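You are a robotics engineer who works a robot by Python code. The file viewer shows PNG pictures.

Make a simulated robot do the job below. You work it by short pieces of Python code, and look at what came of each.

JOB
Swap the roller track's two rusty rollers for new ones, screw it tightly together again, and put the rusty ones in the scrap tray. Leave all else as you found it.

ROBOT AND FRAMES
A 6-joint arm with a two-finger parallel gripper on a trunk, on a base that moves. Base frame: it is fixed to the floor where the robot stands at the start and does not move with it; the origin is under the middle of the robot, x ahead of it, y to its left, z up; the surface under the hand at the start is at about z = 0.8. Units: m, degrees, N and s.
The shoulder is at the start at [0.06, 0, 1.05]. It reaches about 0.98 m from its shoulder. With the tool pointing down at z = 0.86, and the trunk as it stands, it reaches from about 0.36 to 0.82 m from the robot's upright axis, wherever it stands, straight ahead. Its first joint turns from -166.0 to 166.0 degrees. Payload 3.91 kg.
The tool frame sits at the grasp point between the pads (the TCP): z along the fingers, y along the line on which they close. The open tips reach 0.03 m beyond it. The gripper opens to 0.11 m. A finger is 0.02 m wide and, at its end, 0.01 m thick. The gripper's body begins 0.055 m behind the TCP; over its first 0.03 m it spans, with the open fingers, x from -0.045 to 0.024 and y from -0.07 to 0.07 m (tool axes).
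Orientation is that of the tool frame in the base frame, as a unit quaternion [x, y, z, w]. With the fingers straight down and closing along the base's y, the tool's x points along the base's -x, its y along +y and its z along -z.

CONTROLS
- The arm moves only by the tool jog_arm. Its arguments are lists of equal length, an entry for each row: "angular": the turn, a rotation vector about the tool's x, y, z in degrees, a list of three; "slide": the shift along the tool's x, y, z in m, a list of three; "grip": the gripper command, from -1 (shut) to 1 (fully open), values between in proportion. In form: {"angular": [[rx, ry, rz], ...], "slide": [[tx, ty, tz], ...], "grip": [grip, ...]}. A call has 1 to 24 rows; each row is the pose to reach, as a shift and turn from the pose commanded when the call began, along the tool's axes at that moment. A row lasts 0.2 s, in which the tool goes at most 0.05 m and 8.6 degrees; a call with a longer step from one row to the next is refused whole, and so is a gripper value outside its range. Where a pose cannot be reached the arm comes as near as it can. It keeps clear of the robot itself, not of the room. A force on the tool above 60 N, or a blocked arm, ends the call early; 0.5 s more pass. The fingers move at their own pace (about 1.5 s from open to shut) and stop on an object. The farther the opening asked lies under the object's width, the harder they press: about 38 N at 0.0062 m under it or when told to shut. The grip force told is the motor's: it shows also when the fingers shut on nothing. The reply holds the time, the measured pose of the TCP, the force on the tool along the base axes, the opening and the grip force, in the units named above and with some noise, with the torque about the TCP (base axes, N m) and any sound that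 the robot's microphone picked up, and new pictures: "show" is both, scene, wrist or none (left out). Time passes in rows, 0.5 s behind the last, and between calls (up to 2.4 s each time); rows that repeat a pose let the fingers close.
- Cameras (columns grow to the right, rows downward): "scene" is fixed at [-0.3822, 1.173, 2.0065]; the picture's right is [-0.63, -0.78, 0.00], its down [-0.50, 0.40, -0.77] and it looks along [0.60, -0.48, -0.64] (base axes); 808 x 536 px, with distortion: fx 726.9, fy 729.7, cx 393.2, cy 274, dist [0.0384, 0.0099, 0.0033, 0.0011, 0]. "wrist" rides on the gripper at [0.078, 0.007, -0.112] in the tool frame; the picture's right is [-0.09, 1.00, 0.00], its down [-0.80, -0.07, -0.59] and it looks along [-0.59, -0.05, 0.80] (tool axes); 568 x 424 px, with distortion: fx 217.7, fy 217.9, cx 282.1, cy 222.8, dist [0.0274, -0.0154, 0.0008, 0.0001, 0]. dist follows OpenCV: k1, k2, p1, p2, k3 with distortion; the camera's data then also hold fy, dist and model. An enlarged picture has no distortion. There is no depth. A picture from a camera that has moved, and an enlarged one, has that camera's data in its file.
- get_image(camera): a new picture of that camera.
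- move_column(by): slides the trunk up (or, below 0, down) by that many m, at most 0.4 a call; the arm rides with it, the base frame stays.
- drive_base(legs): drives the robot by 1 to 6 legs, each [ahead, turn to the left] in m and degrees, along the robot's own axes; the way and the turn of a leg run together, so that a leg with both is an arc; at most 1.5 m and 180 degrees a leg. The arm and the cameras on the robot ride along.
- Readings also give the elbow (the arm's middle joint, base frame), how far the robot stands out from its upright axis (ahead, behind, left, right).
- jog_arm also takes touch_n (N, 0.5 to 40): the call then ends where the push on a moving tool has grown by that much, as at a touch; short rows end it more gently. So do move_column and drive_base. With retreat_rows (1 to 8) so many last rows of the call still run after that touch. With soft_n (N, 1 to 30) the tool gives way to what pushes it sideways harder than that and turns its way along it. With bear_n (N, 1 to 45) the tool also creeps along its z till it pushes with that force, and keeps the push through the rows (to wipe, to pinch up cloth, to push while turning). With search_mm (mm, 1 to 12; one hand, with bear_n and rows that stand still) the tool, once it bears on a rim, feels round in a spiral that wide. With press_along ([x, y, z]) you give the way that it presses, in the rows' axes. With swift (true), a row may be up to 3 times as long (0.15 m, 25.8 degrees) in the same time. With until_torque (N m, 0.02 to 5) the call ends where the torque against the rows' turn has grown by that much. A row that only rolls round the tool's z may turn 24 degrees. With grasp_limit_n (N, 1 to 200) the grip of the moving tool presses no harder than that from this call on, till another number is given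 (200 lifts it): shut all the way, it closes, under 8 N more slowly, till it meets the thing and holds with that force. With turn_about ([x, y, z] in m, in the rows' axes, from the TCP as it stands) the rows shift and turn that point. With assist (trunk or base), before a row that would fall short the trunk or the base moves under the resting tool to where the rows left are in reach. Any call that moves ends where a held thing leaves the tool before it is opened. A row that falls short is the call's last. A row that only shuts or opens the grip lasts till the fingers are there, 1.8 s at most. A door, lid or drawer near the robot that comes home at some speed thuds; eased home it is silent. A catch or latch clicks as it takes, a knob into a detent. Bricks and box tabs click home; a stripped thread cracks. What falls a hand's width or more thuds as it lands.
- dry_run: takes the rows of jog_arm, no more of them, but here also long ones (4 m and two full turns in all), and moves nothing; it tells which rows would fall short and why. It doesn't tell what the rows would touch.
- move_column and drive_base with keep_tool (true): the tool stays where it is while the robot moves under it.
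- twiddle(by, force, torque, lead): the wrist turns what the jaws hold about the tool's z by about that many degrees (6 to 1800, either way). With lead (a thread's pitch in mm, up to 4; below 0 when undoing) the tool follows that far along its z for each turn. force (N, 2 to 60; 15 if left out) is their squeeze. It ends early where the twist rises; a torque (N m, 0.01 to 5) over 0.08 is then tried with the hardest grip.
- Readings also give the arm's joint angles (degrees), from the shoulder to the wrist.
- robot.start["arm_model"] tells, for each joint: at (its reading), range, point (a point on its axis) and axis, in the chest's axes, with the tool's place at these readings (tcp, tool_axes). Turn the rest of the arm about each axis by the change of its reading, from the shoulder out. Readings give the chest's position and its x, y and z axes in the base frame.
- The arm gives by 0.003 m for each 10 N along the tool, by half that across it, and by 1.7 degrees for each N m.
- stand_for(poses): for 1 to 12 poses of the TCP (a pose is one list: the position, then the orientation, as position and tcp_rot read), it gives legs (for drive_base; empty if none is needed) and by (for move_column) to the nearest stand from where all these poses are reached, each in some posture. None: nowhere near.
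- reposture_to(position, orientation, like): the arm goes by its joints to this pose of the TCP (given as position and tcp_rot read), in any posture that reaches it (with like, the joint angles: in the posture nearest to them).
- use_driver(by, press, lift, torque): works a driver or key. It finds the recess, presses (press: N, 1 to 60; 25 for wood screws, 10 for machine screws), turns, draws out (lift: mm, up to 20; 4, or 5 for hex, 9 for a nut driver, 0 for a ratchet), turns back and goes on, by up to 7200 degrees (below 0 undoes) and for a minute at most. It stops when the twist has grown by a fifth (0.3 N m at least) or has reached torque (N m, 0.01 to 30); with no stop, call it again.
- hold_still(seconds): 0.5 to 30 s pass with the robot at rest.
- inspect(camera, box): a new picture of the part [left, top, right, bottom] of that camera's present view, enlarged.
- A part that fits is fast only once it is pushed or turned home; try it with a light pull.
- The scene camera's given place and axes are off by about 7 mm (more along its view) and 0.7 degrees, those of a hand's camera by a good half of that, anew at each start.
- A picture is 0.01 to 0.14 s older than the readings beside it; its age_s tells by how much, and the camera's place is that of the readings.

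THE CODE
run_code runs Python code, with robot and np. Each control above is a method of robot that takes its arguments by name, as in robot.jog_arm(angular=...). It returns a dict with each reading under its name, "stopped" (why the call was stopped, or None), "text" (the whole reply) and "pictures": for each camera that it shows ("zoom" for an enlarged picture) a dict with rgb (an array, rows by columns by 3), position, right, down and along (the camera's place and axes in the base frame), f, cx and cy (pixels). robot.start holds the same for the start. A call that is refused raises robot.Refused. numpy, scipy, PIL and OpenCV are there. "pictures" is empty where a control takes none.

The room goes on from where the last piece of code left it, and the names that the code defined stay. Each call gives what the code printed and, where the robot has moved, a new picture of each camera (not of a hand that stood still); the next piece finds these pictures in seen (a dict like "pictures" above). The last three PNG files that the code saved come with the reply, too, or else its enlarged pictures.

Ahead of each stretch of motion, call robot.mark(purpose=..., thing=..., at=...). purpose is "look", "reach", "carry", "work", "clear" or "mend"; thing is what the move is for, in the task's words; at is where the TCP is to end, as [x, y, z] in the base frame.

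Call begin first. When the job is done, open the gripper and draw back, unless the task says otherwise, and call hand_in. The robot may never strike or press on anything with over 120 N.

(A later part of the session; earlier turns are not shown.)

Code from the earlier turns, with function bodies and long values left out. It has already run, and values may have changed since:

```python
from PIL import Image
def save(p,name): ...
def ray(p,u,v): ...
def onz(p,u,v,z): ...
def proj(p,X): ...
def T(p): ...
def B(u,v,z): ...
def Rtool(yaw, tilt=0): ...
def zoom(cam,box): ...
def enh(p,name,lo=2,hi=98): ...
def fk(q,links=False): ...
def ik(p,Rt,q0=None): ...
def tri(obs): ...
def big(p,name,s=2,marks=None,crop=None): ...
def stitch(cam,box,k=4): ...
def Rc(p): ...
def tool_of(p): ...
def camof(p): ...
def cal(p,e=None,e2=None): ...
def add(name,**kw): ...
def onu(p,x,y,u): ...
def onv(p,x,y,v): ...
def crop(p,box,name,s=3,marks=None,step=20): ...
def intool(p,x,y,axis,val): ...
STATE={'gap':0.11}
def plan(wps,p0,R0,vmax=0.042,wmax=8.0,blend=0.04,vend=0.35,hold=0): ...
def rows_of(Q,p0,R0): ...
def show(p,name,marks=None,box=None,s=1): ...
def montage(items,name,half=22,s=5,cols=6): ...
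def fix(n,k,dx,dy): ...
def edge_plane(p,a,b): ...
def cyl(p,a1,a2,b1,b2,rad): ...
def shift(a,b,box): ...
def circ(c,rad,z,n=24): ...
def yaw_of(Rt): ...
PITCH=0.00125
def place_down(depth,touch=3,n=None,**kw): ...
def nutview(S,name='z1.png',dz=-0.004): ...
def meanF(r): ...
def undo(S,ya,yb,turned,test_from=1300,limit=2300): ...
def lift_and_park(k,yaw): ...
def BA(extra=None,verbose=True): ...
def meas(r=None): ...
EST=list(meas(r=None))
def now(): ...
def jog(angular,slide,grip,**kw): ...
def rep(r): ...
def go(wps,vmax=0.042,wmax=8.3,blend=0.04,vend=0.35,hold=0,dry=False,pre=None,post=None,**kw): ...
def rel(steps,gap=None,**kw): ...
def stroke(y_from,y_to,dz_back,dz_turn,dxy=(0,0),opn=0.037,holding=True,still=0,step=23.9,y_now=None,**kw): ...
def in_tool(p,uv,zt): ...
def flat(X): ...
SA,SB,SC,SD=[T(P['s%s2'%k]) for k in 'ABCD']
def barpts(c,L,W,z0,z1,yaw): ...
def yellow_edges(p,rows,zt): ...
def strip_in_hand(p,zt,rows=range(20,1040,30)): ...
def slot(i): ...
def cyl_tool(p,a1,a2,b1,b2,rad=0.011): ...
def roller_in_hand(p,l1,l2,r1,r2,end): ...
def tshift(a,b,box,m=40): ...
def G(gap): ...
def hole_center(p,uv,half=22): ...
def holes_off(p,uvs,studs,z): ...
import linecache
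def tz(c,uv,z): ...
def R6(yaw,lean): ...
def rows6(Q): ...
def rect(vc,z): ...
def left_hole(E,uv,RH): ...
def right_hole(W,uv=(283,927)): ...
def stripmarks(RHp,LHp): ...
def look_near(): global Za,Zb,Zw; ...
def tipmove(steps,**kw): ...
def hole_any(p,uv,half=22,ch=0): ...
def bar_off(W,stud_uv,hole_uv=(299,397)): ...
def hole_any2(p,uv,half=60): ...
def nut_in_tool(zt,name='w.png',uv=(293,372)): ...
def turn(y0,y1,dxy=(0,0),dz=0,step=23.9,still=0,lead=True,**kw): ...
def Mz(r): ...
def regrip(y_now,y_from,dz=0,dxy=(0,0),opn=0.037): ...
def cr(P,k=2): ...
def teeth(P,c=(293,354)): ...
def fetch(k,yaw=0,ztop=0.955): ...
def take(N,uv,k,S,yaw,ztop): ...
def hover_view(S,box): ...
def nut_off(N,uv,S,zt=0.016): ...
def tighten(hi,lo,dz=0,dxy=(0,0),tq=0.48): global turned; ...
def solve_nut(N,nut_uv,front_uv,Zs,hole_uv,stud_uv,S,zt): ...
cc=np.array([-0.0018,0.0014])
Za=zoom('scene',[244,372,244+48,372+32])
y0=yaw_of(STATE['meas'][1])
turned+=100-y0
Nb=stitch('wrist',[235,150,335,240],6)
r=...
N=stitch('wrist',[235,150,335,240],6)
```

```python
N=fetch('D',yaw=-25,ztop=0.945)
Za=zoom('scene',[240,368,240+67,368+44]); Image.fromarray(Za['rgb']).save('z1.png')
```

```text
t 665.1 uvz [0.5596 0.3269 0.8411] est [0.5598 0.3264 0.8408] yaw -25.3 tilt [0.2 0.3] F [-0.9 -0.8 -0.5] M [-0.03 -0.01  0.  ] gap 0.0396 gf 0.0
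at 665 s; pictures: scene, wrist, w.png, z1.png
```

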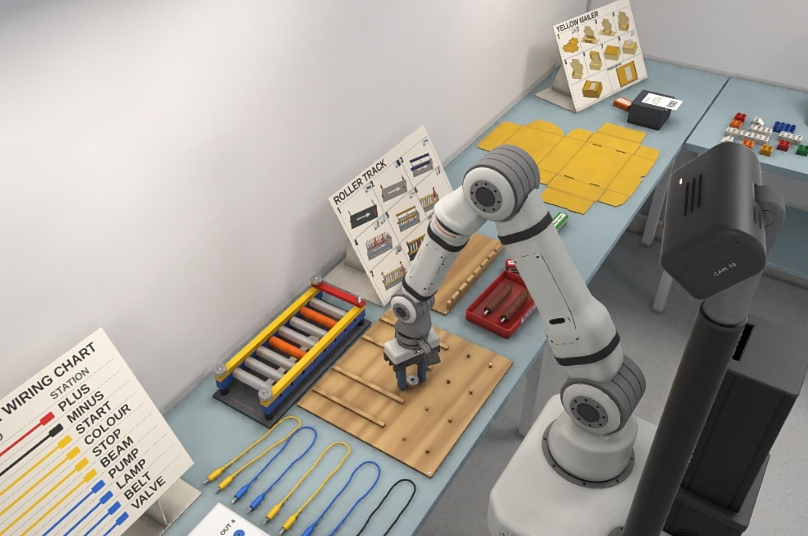

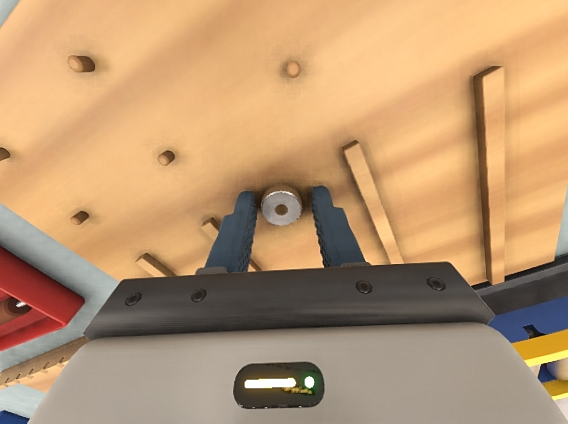

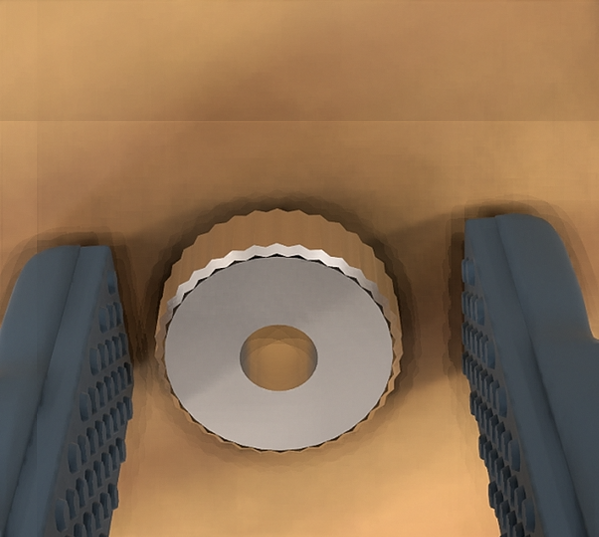

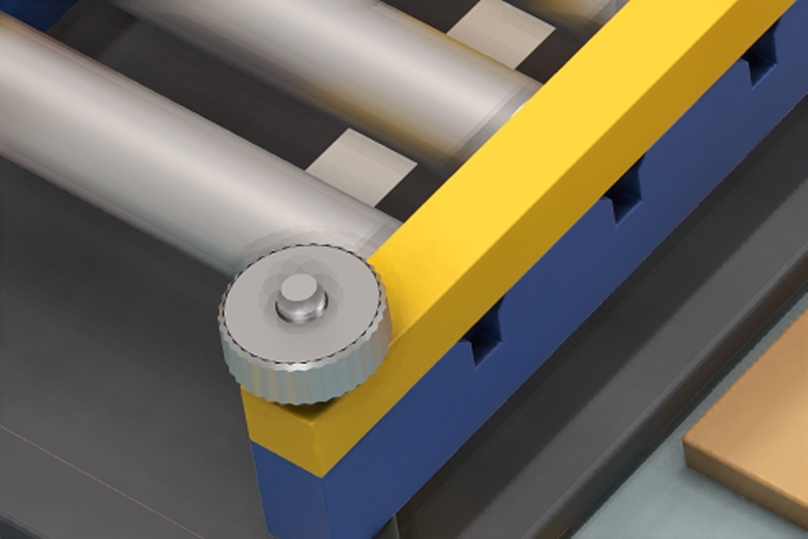

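```python
r=take(N,(279,358),'D',SD,125,0.957)
N=hover_view(SD,[336,274,336+48,274+32])
```

```text
[ 0.3878 -1.9689 -0.0023] -0.0004712728707326752
t 666.5 uvz [0.5591 0.3245 0.8414] est [0.5598 0.3244 0.8406] yaw -25.3 tilt [0.2 0.3] F [-0.   0.3  0.4] M [ 0.01 -0.    0.01] gap 0.0267 gf 37.0
t 670.9 uvz [0.7601 0.2352 0.9358] est [0.7609 0.235  0.9361] yaw 124.9 tilt [-0.2 -0.1] F [ 0.1  0.3 -0.4] M [ 0.02 -0.02  0.  ] gap 0.0267 gf 37.4
at 671 s; pictures: scene, wrist, w.png, z1.png
```

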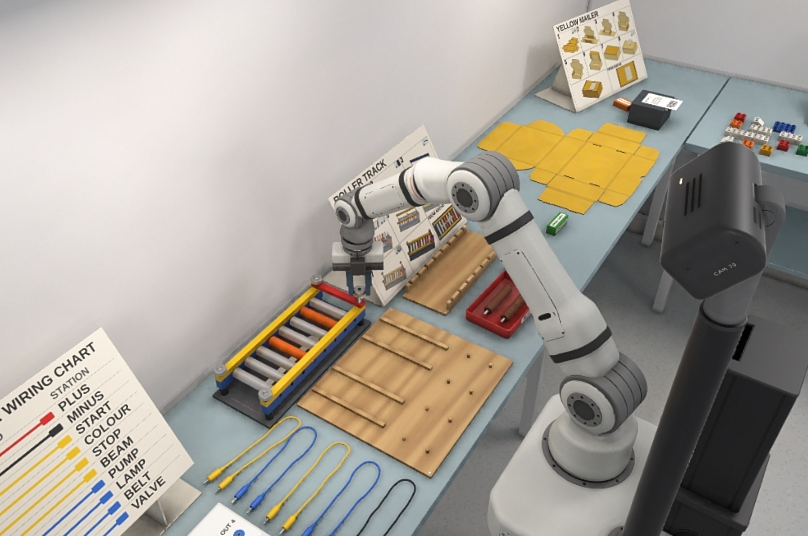

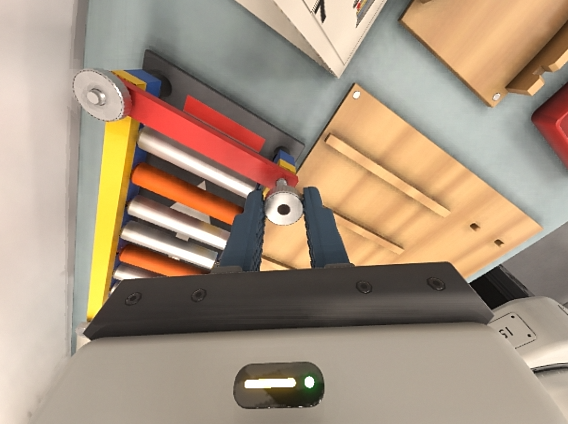

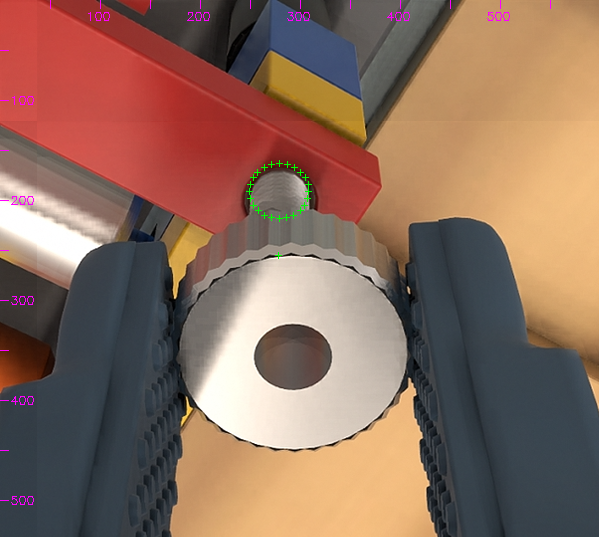

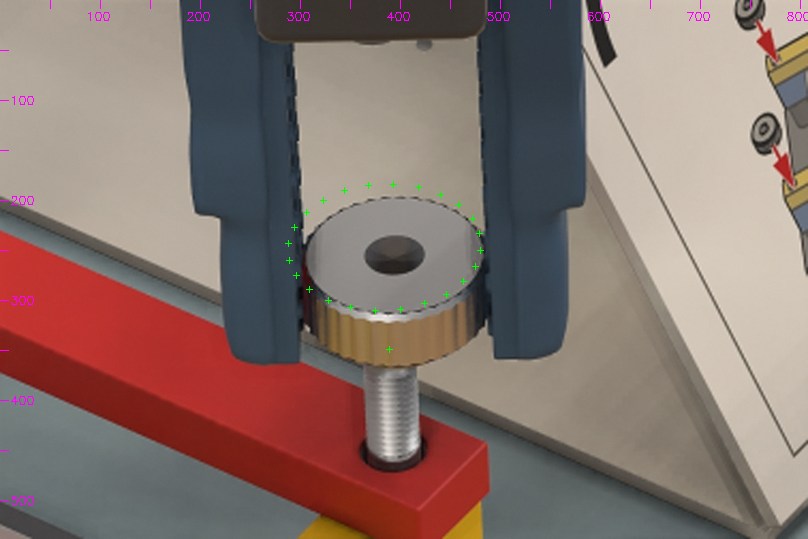

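```python
Zs=zoom('scene',[336,274,336+48,274+32])
sol=solve_nut(N,(293,356),(279,165),Zs,(394,255),(389.5,349),SD,0.016); print(sol)
cc=-sol[0][:2]*1e-3*0.75
r=rel([(*cc,-z) for z in (0.001,0.003,0.005,0.007,0.009,0.012,0.015,0.017,0.019,0.021,0.022)],touch_n=5)
N=stitch('wrist',[235,150,335,240],6); Image.fromarray(N['rgb']).save('w.png')
Za=zoom('scene',[336,274,336+48,274+32]); show(cal(Za),'z1.png',np.vstack([circ(SD,0.014,T(EST[0])[2]-0.016),[B(*SD)]]))
```

```text
(array([-2.2269,  1.0551, 19.7687]), array([ 0.5826, -0.462 ,  0.8776]), array([-0.13,  0.15, -0.1 ,  0.1 ,  0.35]), array([0.7601, 0.2353, 0.9356]))
t 673.6 uvz [0.7631 0.2338 0.9171] est [0.7631 0.2338 0.9171] yaw 124.8 tilt [-0.1 -0. ] F [-0.7 -0.1  1.2] M [-0.03  0.02 -0.02] gap 0.0266 gf 37.4 STOP stopped in row 11: the force on the tool changed by as much as was ask
at 674 s; pictures: scene, wrist, w.png, z1.png
```

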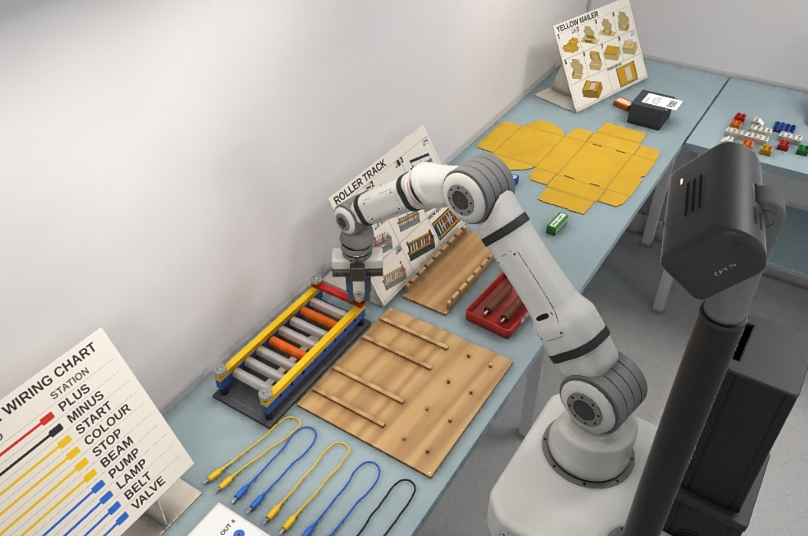

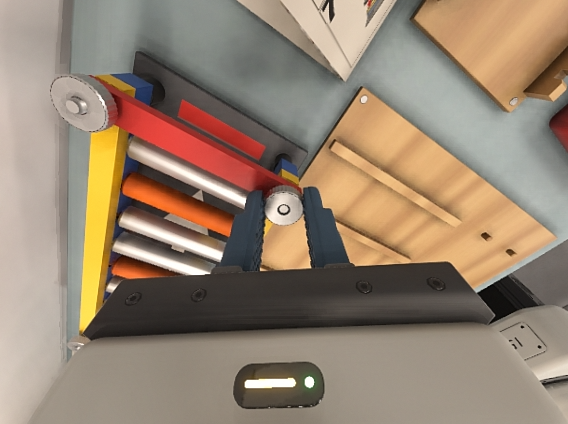

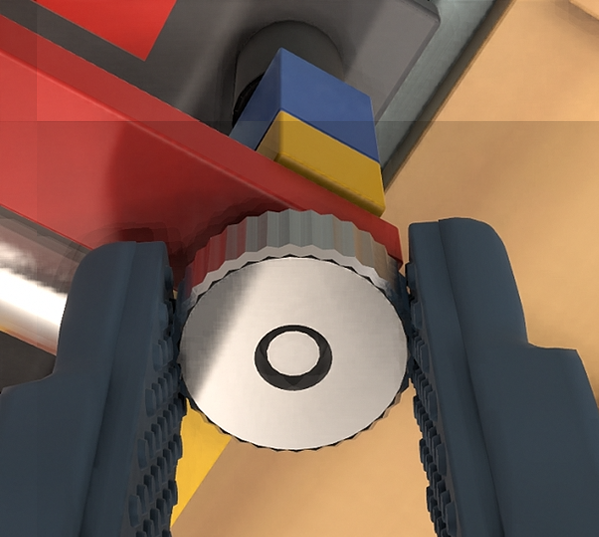

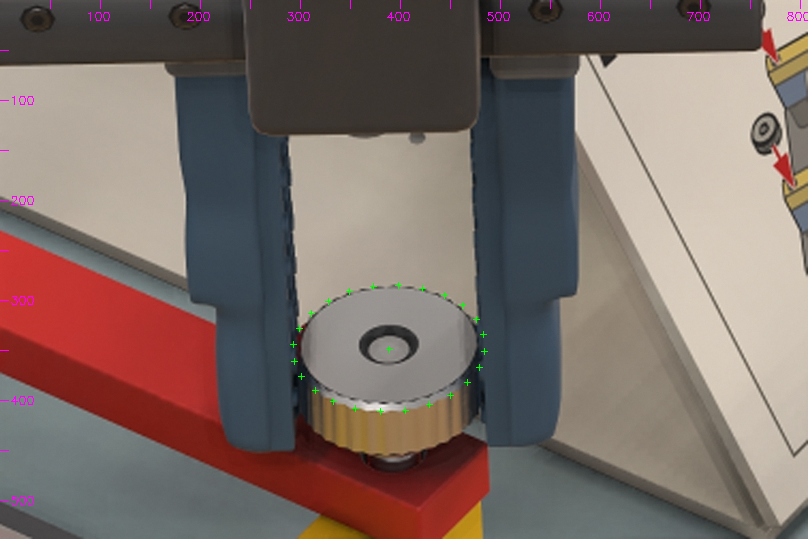

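```python
robot.mark(purpose='work',thing='nut on stud D',at=B(SD[0],SD[1],0.9125).tolist())
r=turn(124.8,-112,dxy=(-0.0003,0.0003),dz=0.0,step=22); turned=237
for i in range(4):
    if r['stopped'] or abs(Mz(r))>0.2 or np.linalg.norm(r['ft_force'])>12: break
    r=stroke(150,-112,0.0004 if i==0 else 0,-PITCH*262/360,dxy=(-0.0003,0.0003) if i==0 else (0,0),y_now=-112); turned+=262
print(turned)
Nd0=stitch('wrist',[235,150,335,240],6); Image.fromarray(Nd0['rgb']).save('w.png')
```

```text
t 676.2 uvz [0.7627 0.2346 0.9169] est [0.7627 0.2342 0.9165] yaw -111.9 tilt [-0.  0.] F [-0.1 -0.6  1.2] M [0.   0.   0.03] gap 0.0266 gf 37.6
t 682.9 uvz [0.7624 0.2347 0.9158] est [0.7624 0.2346 0.9159] yaw -112.3 tilt [-0.1 -0. ] F [ 0.8 -2.1  1.4] M [-0.    0.03  0.03] gap 0.0261 gf 37.4
t 689.5 uvz [0.7618 0.234  0.9138] est [0.7624 0.2346 0.9145] yaw -112.0 tilt [-0.3  0.1] F [-2.4 -3.1  1.8] M [-0.14  0.03  0.04] gap 0.0266 gf 37.5
t 696.2 uvz [0.7624 0.2345 0.9134] est [0.7622 0.2348 0.9132] yaw -111.6 tilt [-0.1 -0.1] F [ 2.1 -2.5  3.1] M [-0.    0.03  0.04] gap 0.0268 gf 37.5
t 702.7 uvz [0.7629 0.2344 0.9124] est [0.7624 0.2346 0.9123] yaw -111.9 tilt [0.1 0. ] F [-1.   0.8  0.2] M [-0.   -0.01  0.05] gap 0.0265 gf 37.4
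1285
at 703 s; pictures: scene, wrist, w.png
```

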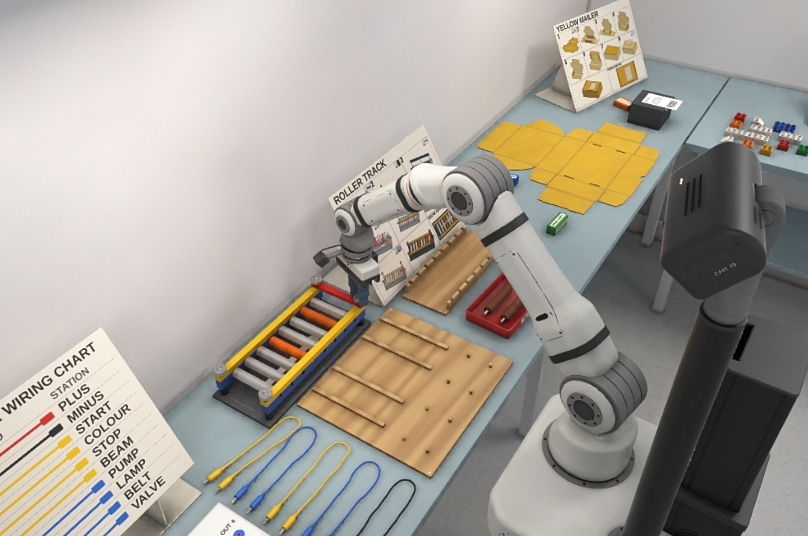

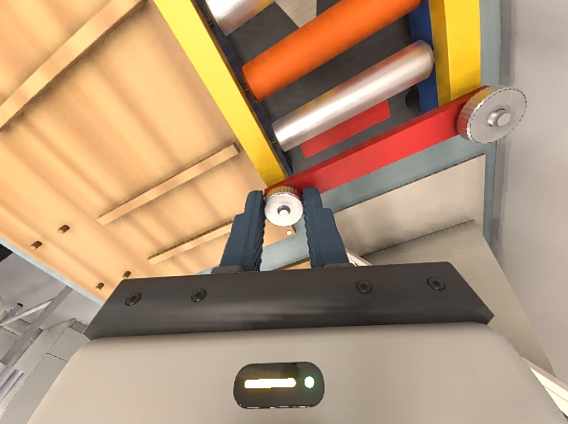

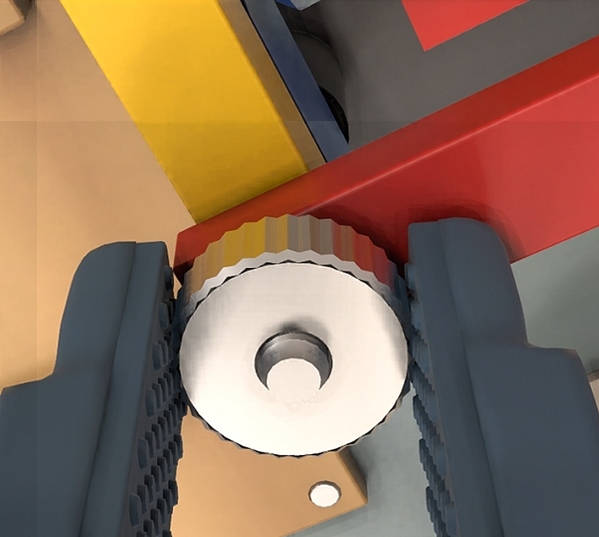

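```python
regrip(-112,150,dz=0.0012)
r=turn(150,-112,step=17.5,until_torque=0.6)
y0=yaw_of(STATE['meas'][1]); turned+=150-y0; print('turned',turned)
Nd1=stitch('wrist',[235,150,335,240],6)
Image.fromarray(np.hstack([cr(Nd0,3),cr(Nd1,3)])).save('w.png')
```

```text
t 707.0 uvz [0.763  0.2344 0.9137] est [0.7625 0.2348 0.9135] yaw 150.2 tilt [0.1 0. ] F [ 1.  -3.4  1.1] M [ 0.02 -0.02 -0.05] gap 0.0263 gf 37.5
t 710.5 uvz [0.7624 0.2354 0.913 ] est [0.7625 0.235  0.9127] yaw -111.3 tilt [ 0.1 -0. ] F [-0.2 -0.7  1. ] M [-0.    0.03  0.26] gap 0.0263 gf 37.3
turned 1546.3432954726163
at 711 s; pictures: scene, wrist, w.png
```

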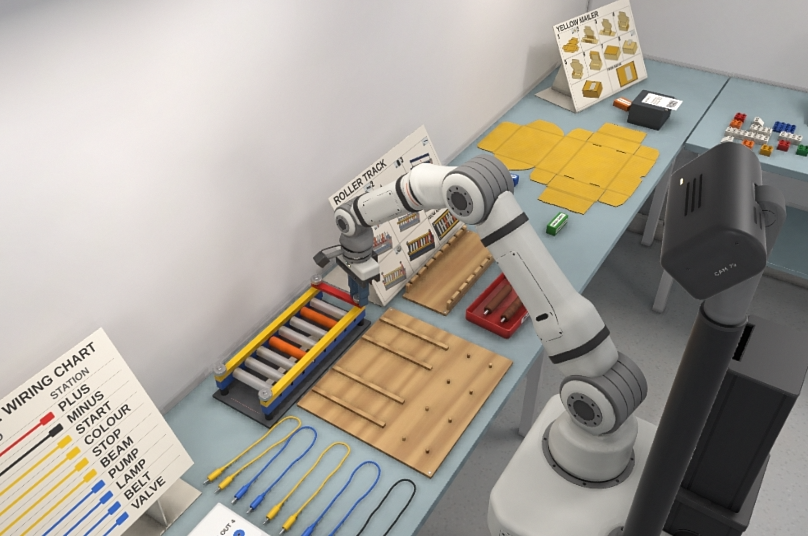

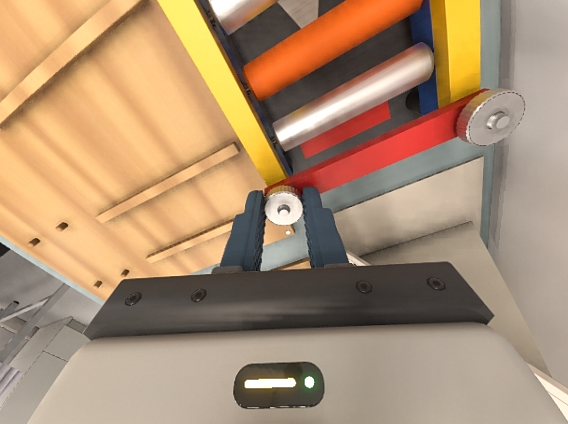

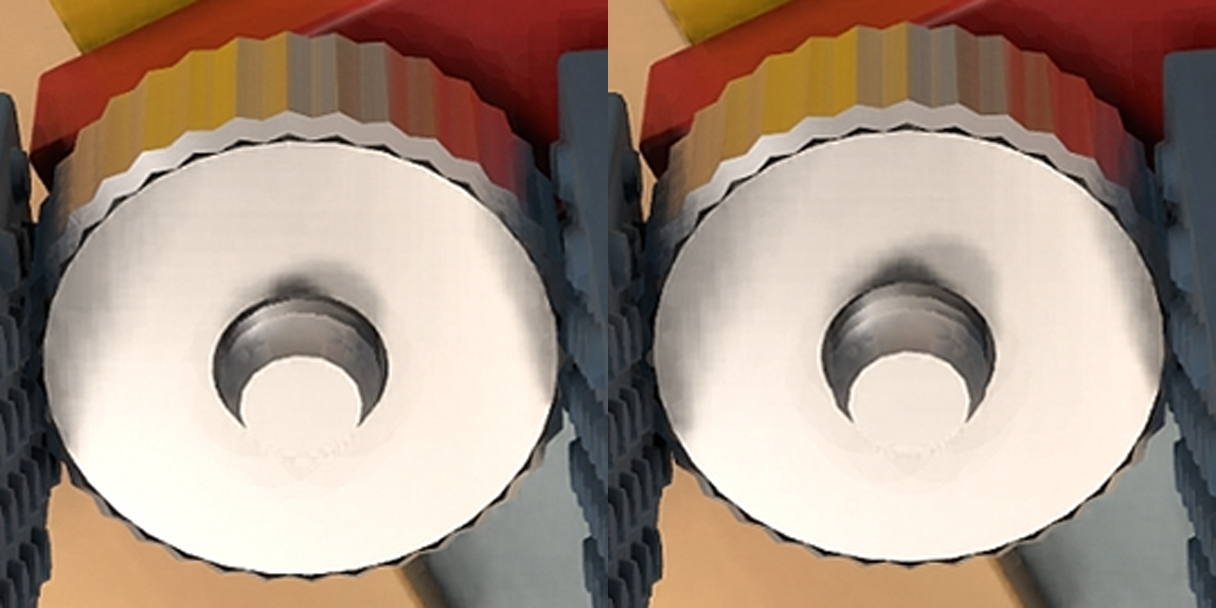

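```python
regrip(yaw_of(EST[1]),20,dz=0.0003)
r=turn(20,-90,step=13.8,until_torque=0.75,lead=False)
y0=yaw_of(STATE['meas'][1]); turned+=20-y0; print('turned',turned)
Nd2=stitch('wrist',[235,150,335,240],6)
Image.fromarray(np.hstack([cr(Nd1,3),cr(Nd2,3)])).save('w.png')
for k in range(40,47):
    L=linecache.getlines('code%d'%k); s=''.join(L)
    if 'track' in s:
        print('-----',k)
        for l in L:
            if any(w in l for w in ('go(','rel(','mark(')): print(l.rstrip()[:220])
```

```text
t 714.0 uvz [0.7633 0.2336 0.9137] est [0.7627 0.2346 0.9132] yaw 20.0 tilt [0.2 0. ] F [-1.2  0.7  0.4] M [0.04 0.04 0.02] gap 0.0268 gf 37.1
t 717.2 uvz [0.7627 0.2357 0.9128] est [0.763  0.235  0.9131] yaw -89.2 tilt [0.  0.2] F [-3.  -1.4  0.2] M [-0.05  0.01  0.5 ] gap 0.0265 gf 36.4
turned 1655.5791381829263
at 717 s; pictures: scene, wrist, w.png
```

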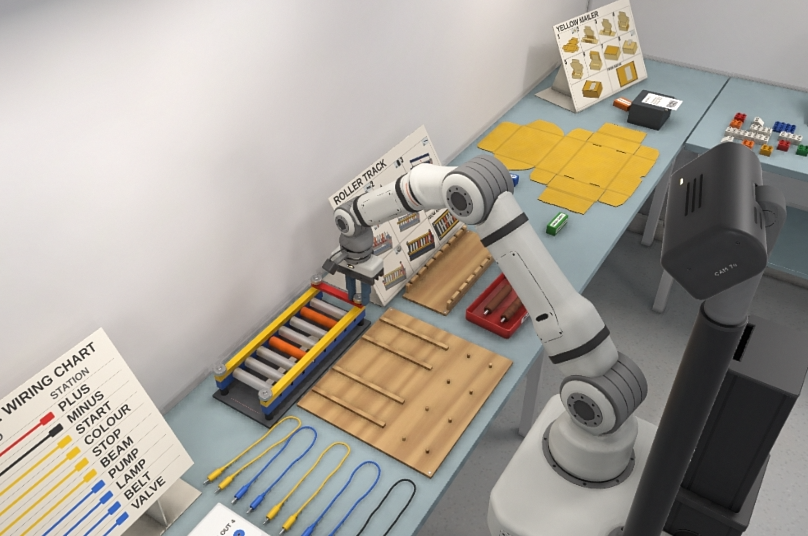

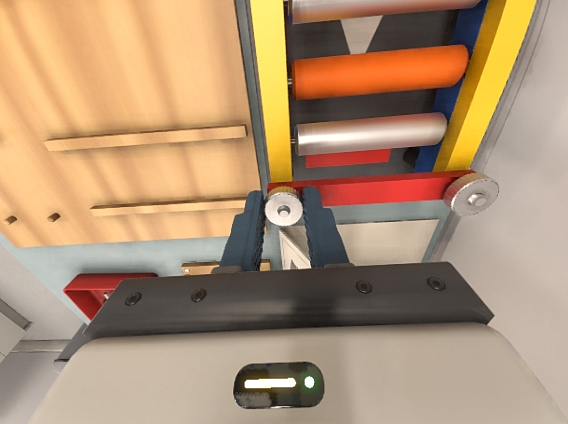

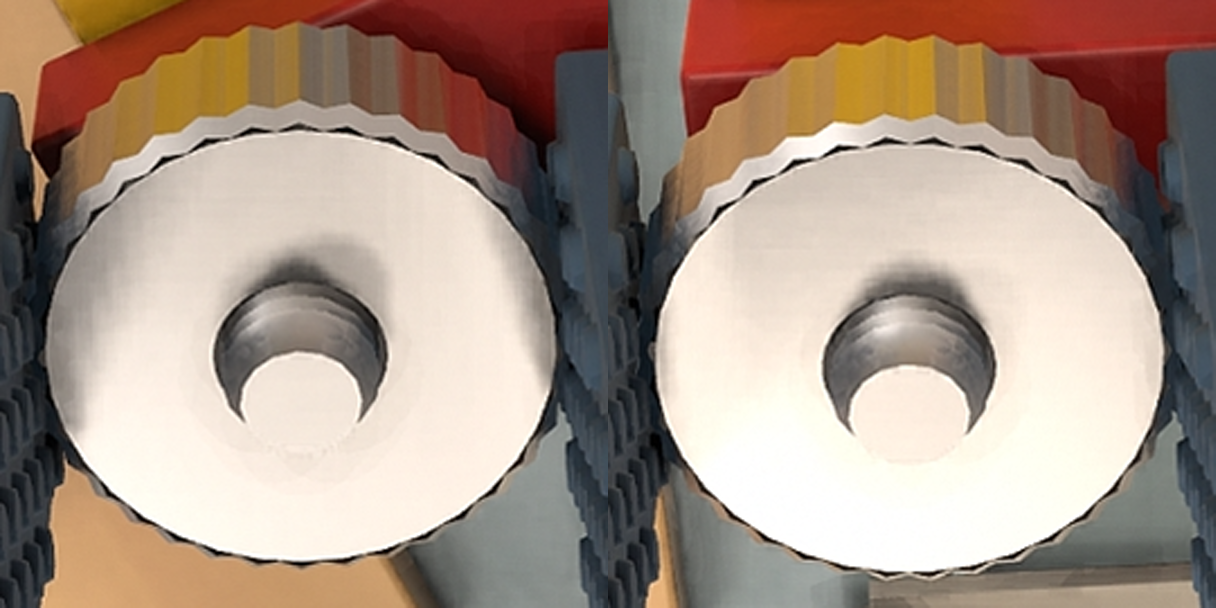

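```python
q=np.array([0.7612,0.3995,0.888])
robot.mark(purpose='reach',thing='roller track',at=B(*q).tolist())
t0=T(EST[0])
r=go([(t0[0],t0[1],0.95,-89.5,0.036),(q[0],q[1],0.94,-89.5,0.028),(q[0],q[1],0.897,-89.5,0.028)],pre=0.038,blend=[0.015,0.025],vend=0.3,vmax=0.036)
t0=T(EST[0]); d=q-t0
r=rel([tuple(d*s) for s in (0.5,0.8,1)],touch_n=5)
W=stitch('wrist',[215,90,355,260],4); Image.fromarray(W['rgb']).save('w.png')
E=stitch('scene',[195,265,385,430],5); Image.fromarray(E['rgb']).save('cur.png')
```

```text
t 719.6 uvz [0.7621 0.3979 0.8971] est [0.7618 0.3985 0.8971] yaw -90.1 tilt [-0.3 -0. ] F [ 0.8 -0.1  0.6] M [-0.02 -0.   -0.01] gap 0.0285 gf 0.0
t 720.5 uvz [0.7605 0.4002 0.8878] est [0.761  0.3997 0.8879] yaw -90.0 tilt [-0.2 -0. ] F [ 0.5 -1.2  0. ] M [-0.02  0.01 -0.02] gap 0.0285 gf 0.0
at 721 s; pictures: scene, wrist, w.png, cur.png
```

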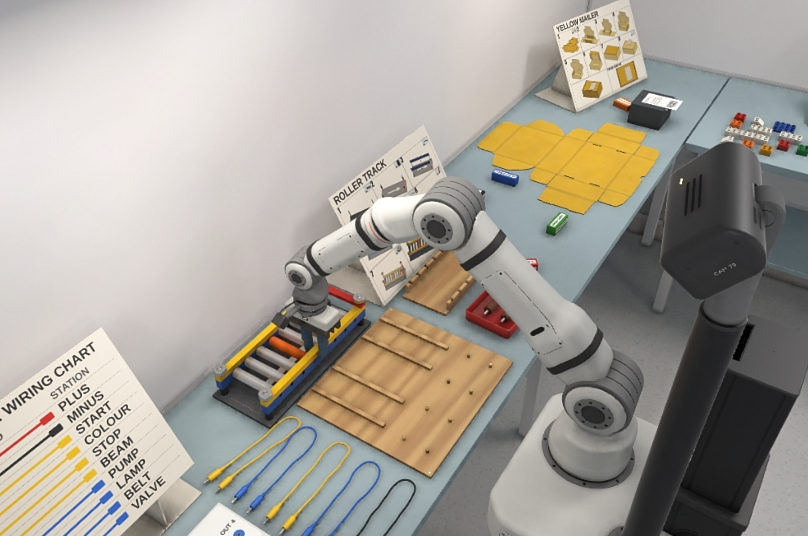

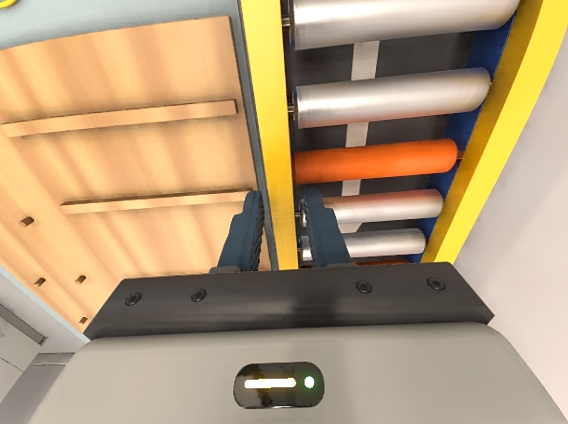

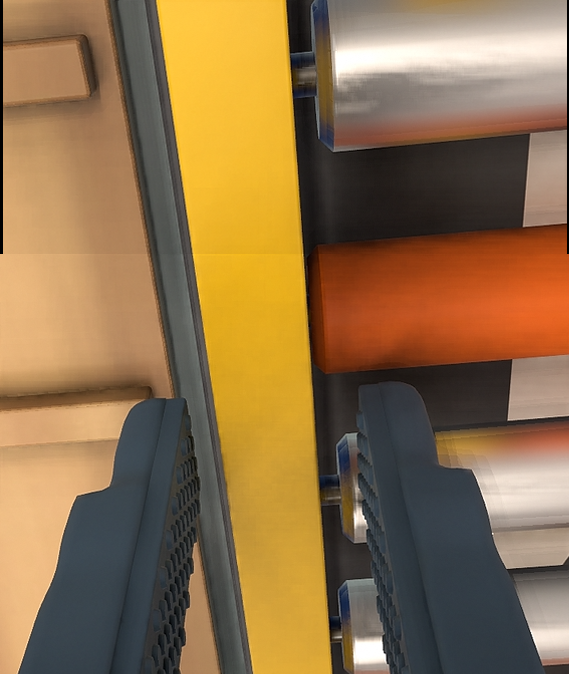

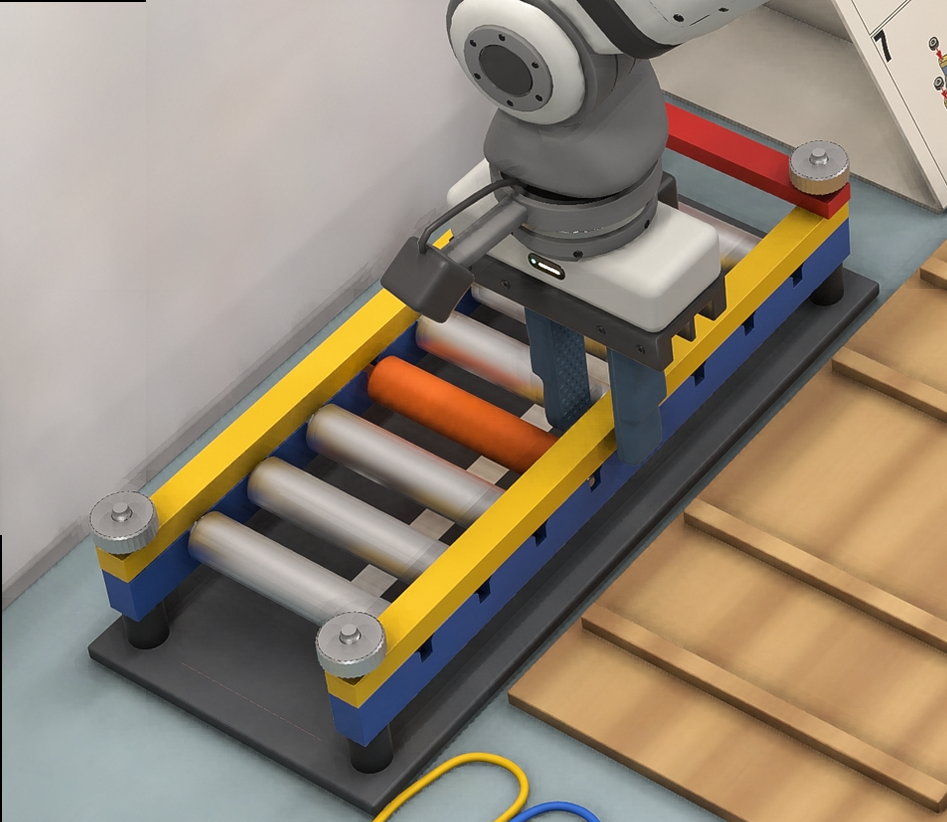

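```python
robot.mark(purpose='work',thing='roller track',at=B(0.7976,0.3996,0.888).tolist())
r=rel([(-0.001,0,0,0.4),(-0.001,0,0,0.4,0.0)])
r=rel([(0.043*s,0.0002*s,0.003*min(1,s*4)) for s in np.linspace(0,1,12)[1:]],touch_n=40)
def nuts_now():
    global E
    E=stitch('scene',[180,255,385,430],5); Image.fromarray(E['rgb']).save('cur.png'); return cal(E)
ce=nuts_now()
orig={k:S+np.array([0.0367,0.0001,0]) for k,S in zip('ABCD',(SA,SB,SC,SD))}
show(ce,'cur.png',np.array([B(*s) for s in orig.values()]))
```

```text
t 721.4 uvz [0.7603 0.3997 0.8886] est [0.7601 0.3997 0.8881] yaw -89.5 tilt [-0.1 -0. ] F [-0.6  0.1  0. ] M [ 0.02 -0.01 -0.01] gap 0.0151 gf 38.2
t 723.4 uvz [0.7681 0.3996 0.8885] est [0.7681 0.3996 0.8885] yaw -89.5 tilt [-0.2  2.2] F [-1.1  0.8  4.7] M [-0.03 -0.05 -0.03] gap 0.0155 gf 37.9 STOP stopped in row 7: the force on the tool changed by as much as was aske
at 723 s; pictures: scene, wrist, cur.png
```

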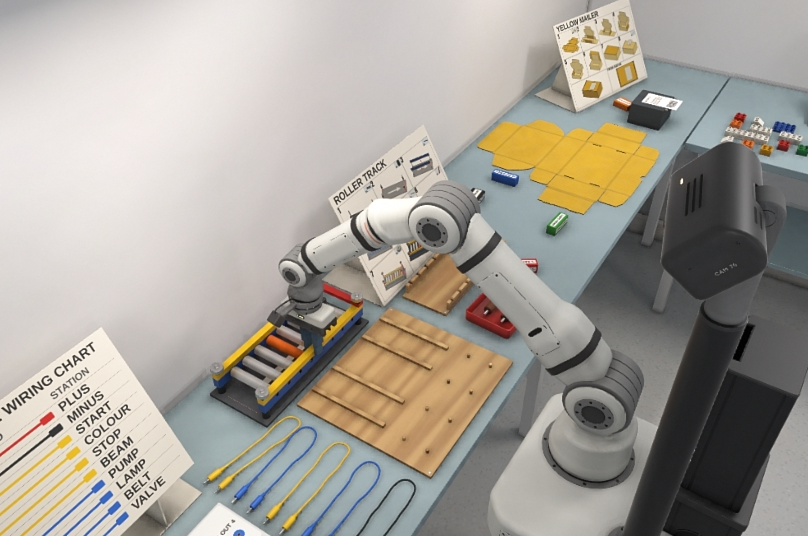

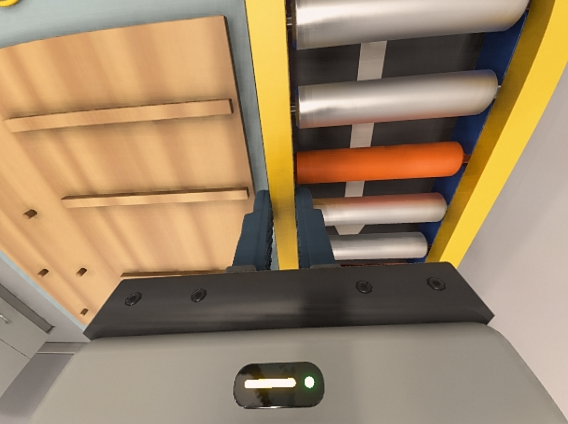

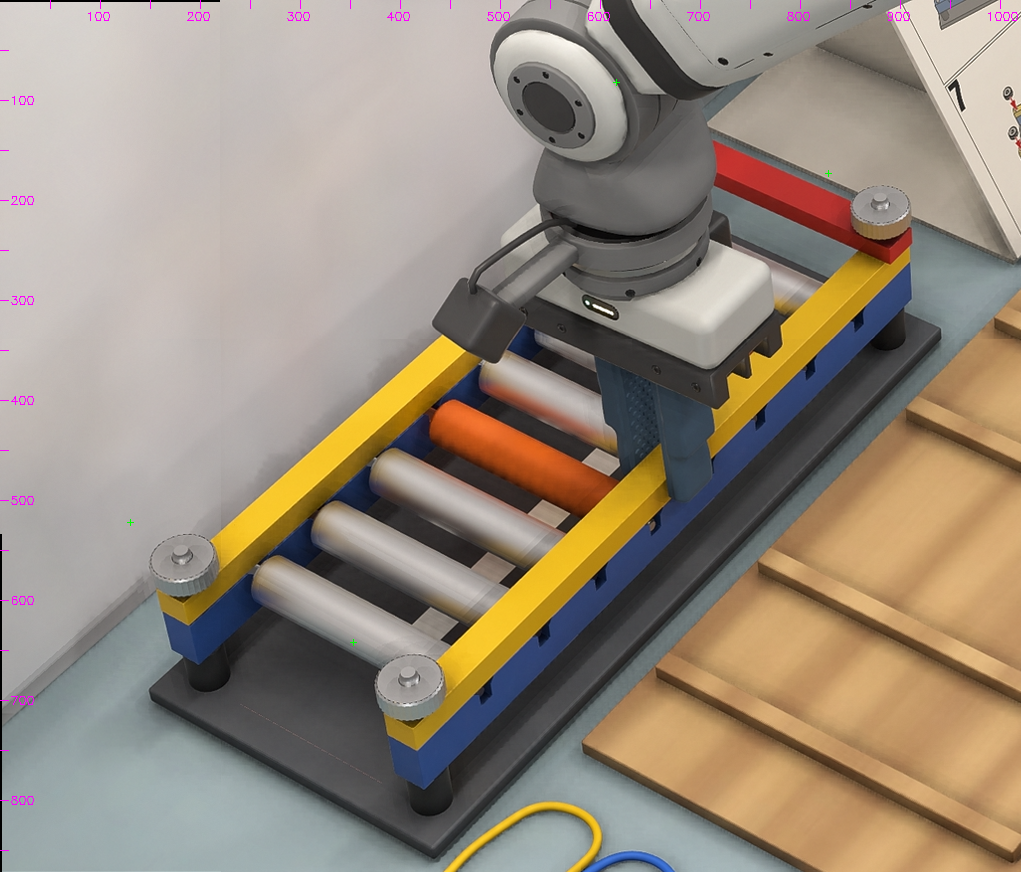

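```python
def nut_pos(ce,guess):
    out={}
    for k,uv in guess.items(): out[k]=T(onz(ce,*uv,{'A':SA,'B':SB,'C':SC,'D':SD}[k][2]))
    return out
print({k:((v-orig[k])*1e3).round(1) for k,v in nut_pos(ce,{'A':(180,551),'B':(408,673),'D':(880,200)}).items()})
EST[1]=STATE['meas'][1].copy(); t0=T(EST[0])
r=go([(t0[0]+0.004,t0[1],t0[2]+0.006,-89.5,0.0),(t0[0]+0.035,t0[1]+0.0002,t0[2]+0.0065,-89.5,0.0)],vmax=0.0042,wmax=8,blend=0.002,vend=0.6,touch_n=40)
ce=nuts_now(); show(ce,'cur.png',np.array([B(*s) for s in orig.values()]))
```

```text
{'A': array([-29.6,   0.6,   0. ]), 'B': array([-29.8,   0.6,   0. ]), 'D': array([-31.1,   2. ,   0. ])}
t 725.3 uvz [0.7738 0.3989 0.8881] est [0.7738 0.3989 0.8881] yaw -89.4 tilt [-0.4  2.1] F [-0.3  0.3  4.6] M [ 0.   -0.09 -0.01] gap 0.0155 gf 37.9 STOP stopped in row 7: the force on the tool changed by as much as was aske
at 725 s; pictures: scene, wrist, cur.png
```

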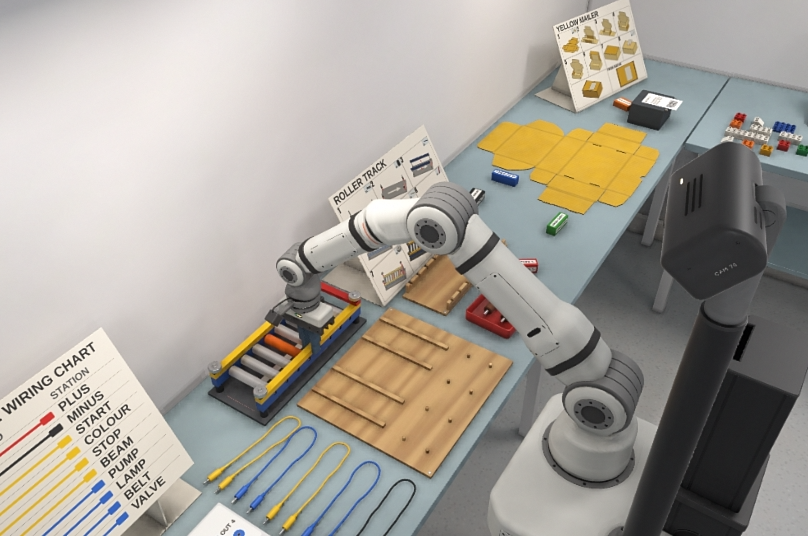

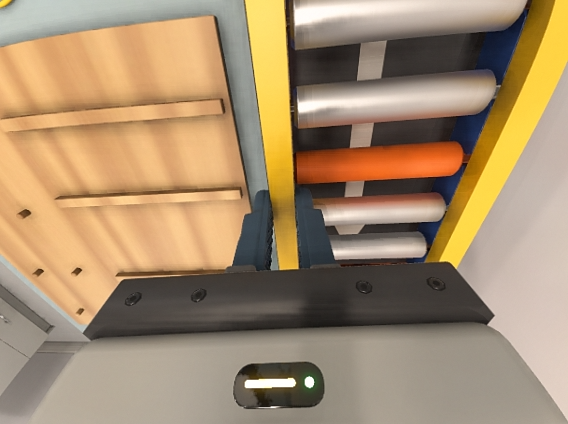

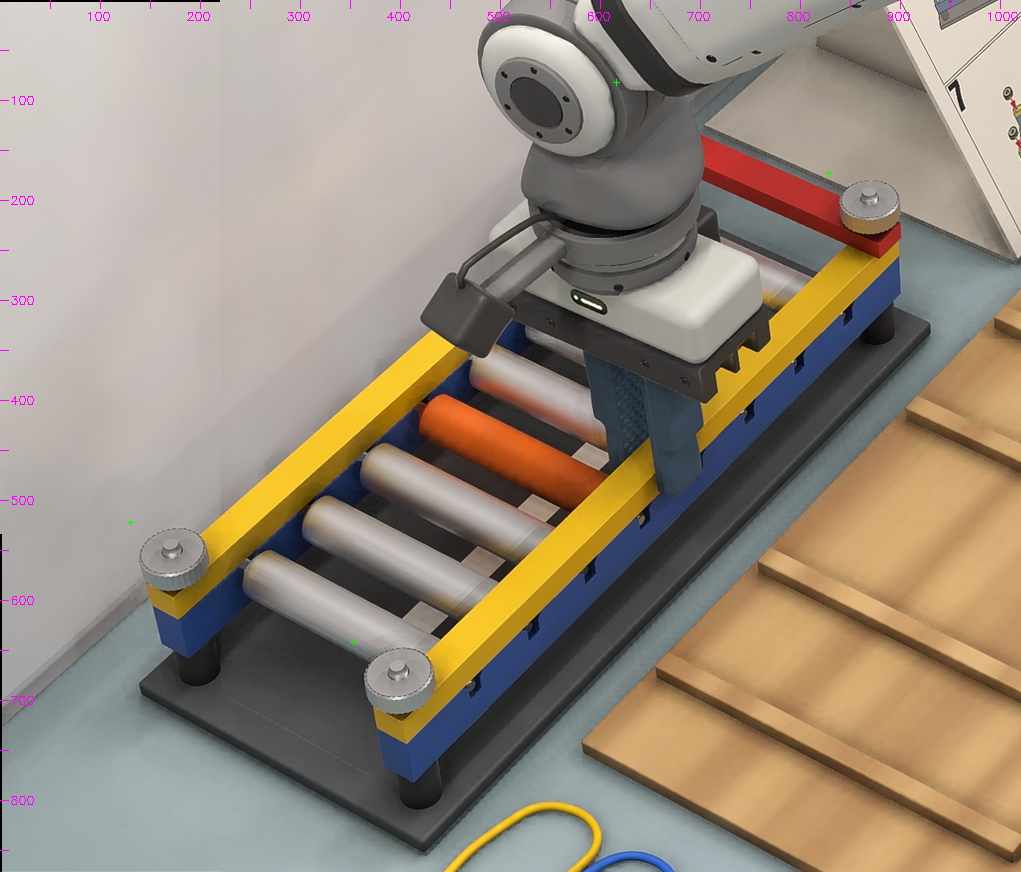

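```python
print({k:((v-orig[k])*1e3).round(1) for k,v in nut_pos(ce,{'A':(170,545),'B':(397,667),'D':(870,195)}).items()})
EST[1]=STATE['meas'][1].copy(); t0=T(EST[0])
r=go([(t0[0]+0.004,t0[1]+0.0003,t0[2]+0.006,-89.5,0.0),(t0[0]+0.032,t0[1]+0.0003,t0[2]+0.0065,-89.5,0.0)],vmax=0.0035,wmax=8,blend=0.002,vend=0.6)
ce=nuts_now(); show(ce,'cur.png',np.array([B(*s) for s in orig.values()]))
```

```text
{'A': array([-23.7,   0.4,   0. ]), 'B': array([-23.9,   0.6,   0. ]), 'D': array([-25.2,   1.7,   0. ])}
t 727.8 uvz [0.7965 0.4017 0.888 ] est [0.8058 0.3992 0.8946] yaw -90.7 tilt [0.1 1.7] F [-25.7   7.   -4.5] M [-0.1   0.37 -0.71] gap 0.0151 gf 38.2
at 728 s; pictures: scene, wrist, cur.png
```

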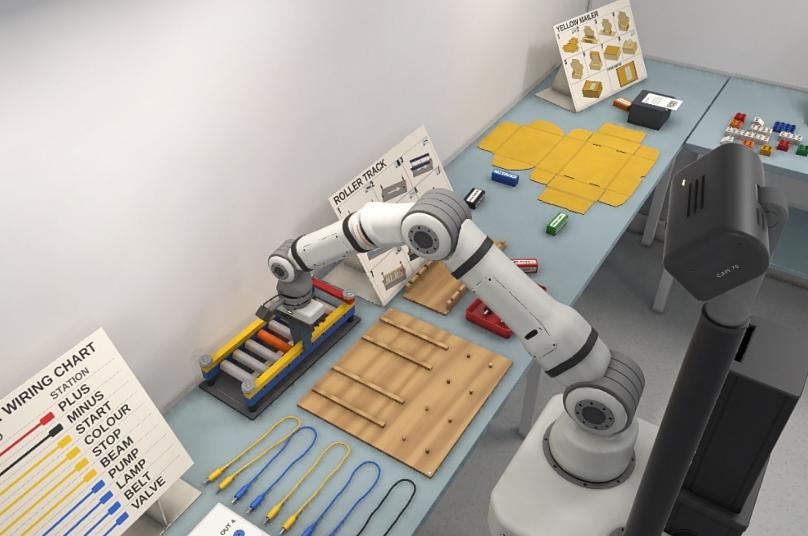

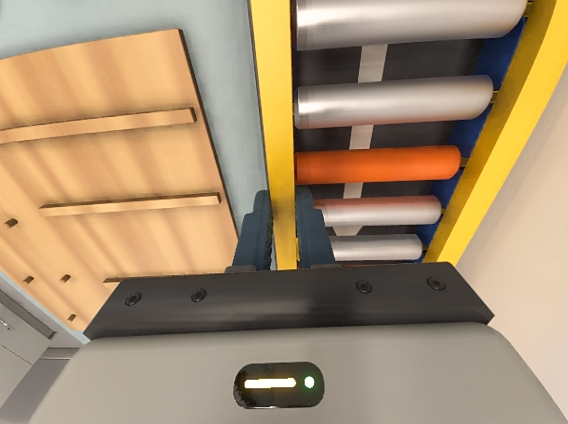

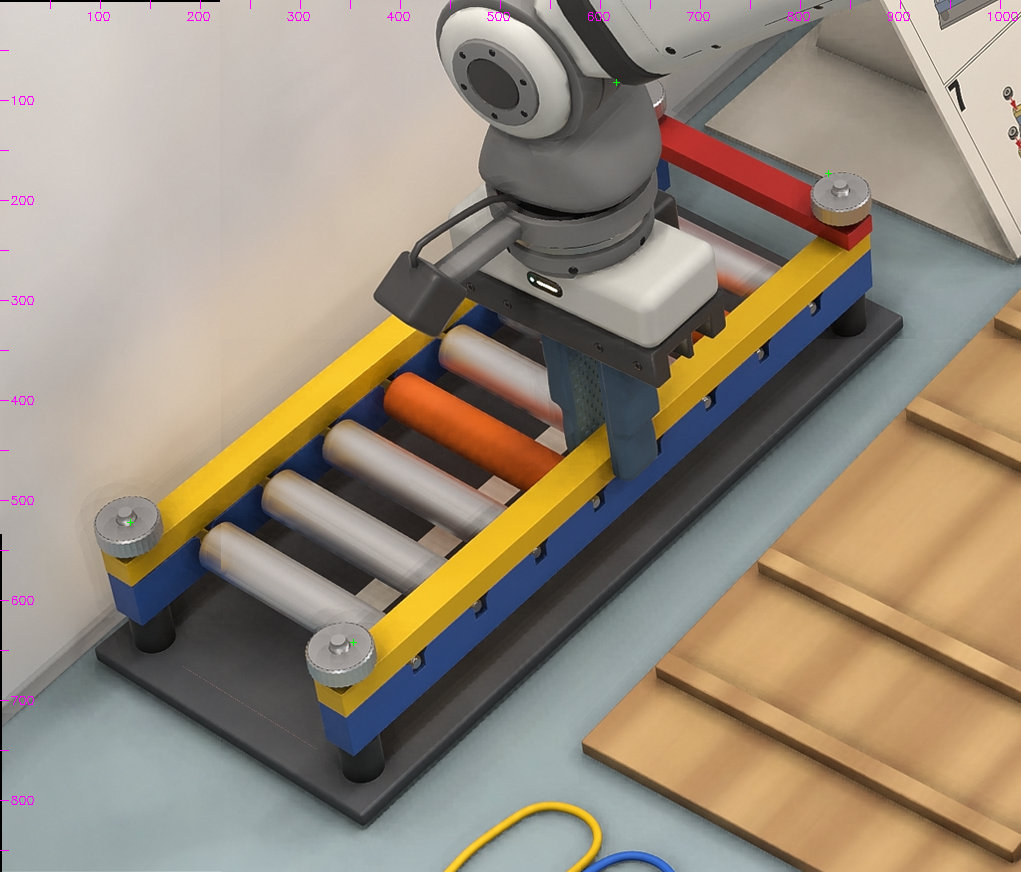

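```python
print({k:((v-orig[k])*1e3).round(1) for k,v in nut_pos(ce,{'A':(125,512),'B':(338,640),'D':(841,184)}).items()})
print('plate far-left corner',T(onz(ce,97,650,0.8098)))
robot.mark(purpose='clear',thing='roller track',at=B(0.66,0.40,1.02).tolist())
d=T(STATE['meas'][0])-T(EST[0]); print(d)
r=rel([(*(d*0.5),-0.7),(*d,-1.4),(*d,-1.4)])
```

```text
{'A': array([ 5.6, -3. ,  0. ]), 'B': array([5.7, 2.8, 0. ]), 'D': array([-9.5,  2.8,  0. ])}
plate far-left corner [0.944  0.5802 0.8098]
[-0.0093  0.0025 -0.0066]
t 728.5 uvz [0.7959 0.4013 0.8883] est [0.7965 0.4016 0.8876] yaw -91.2 tilt [-0.1  0.7] F [-2.7 -0.4  4.8] M [-0.09  0.21 -0.22] gap 0.015 gf 38.0
at 729 s; pictures: scene, wrist
```

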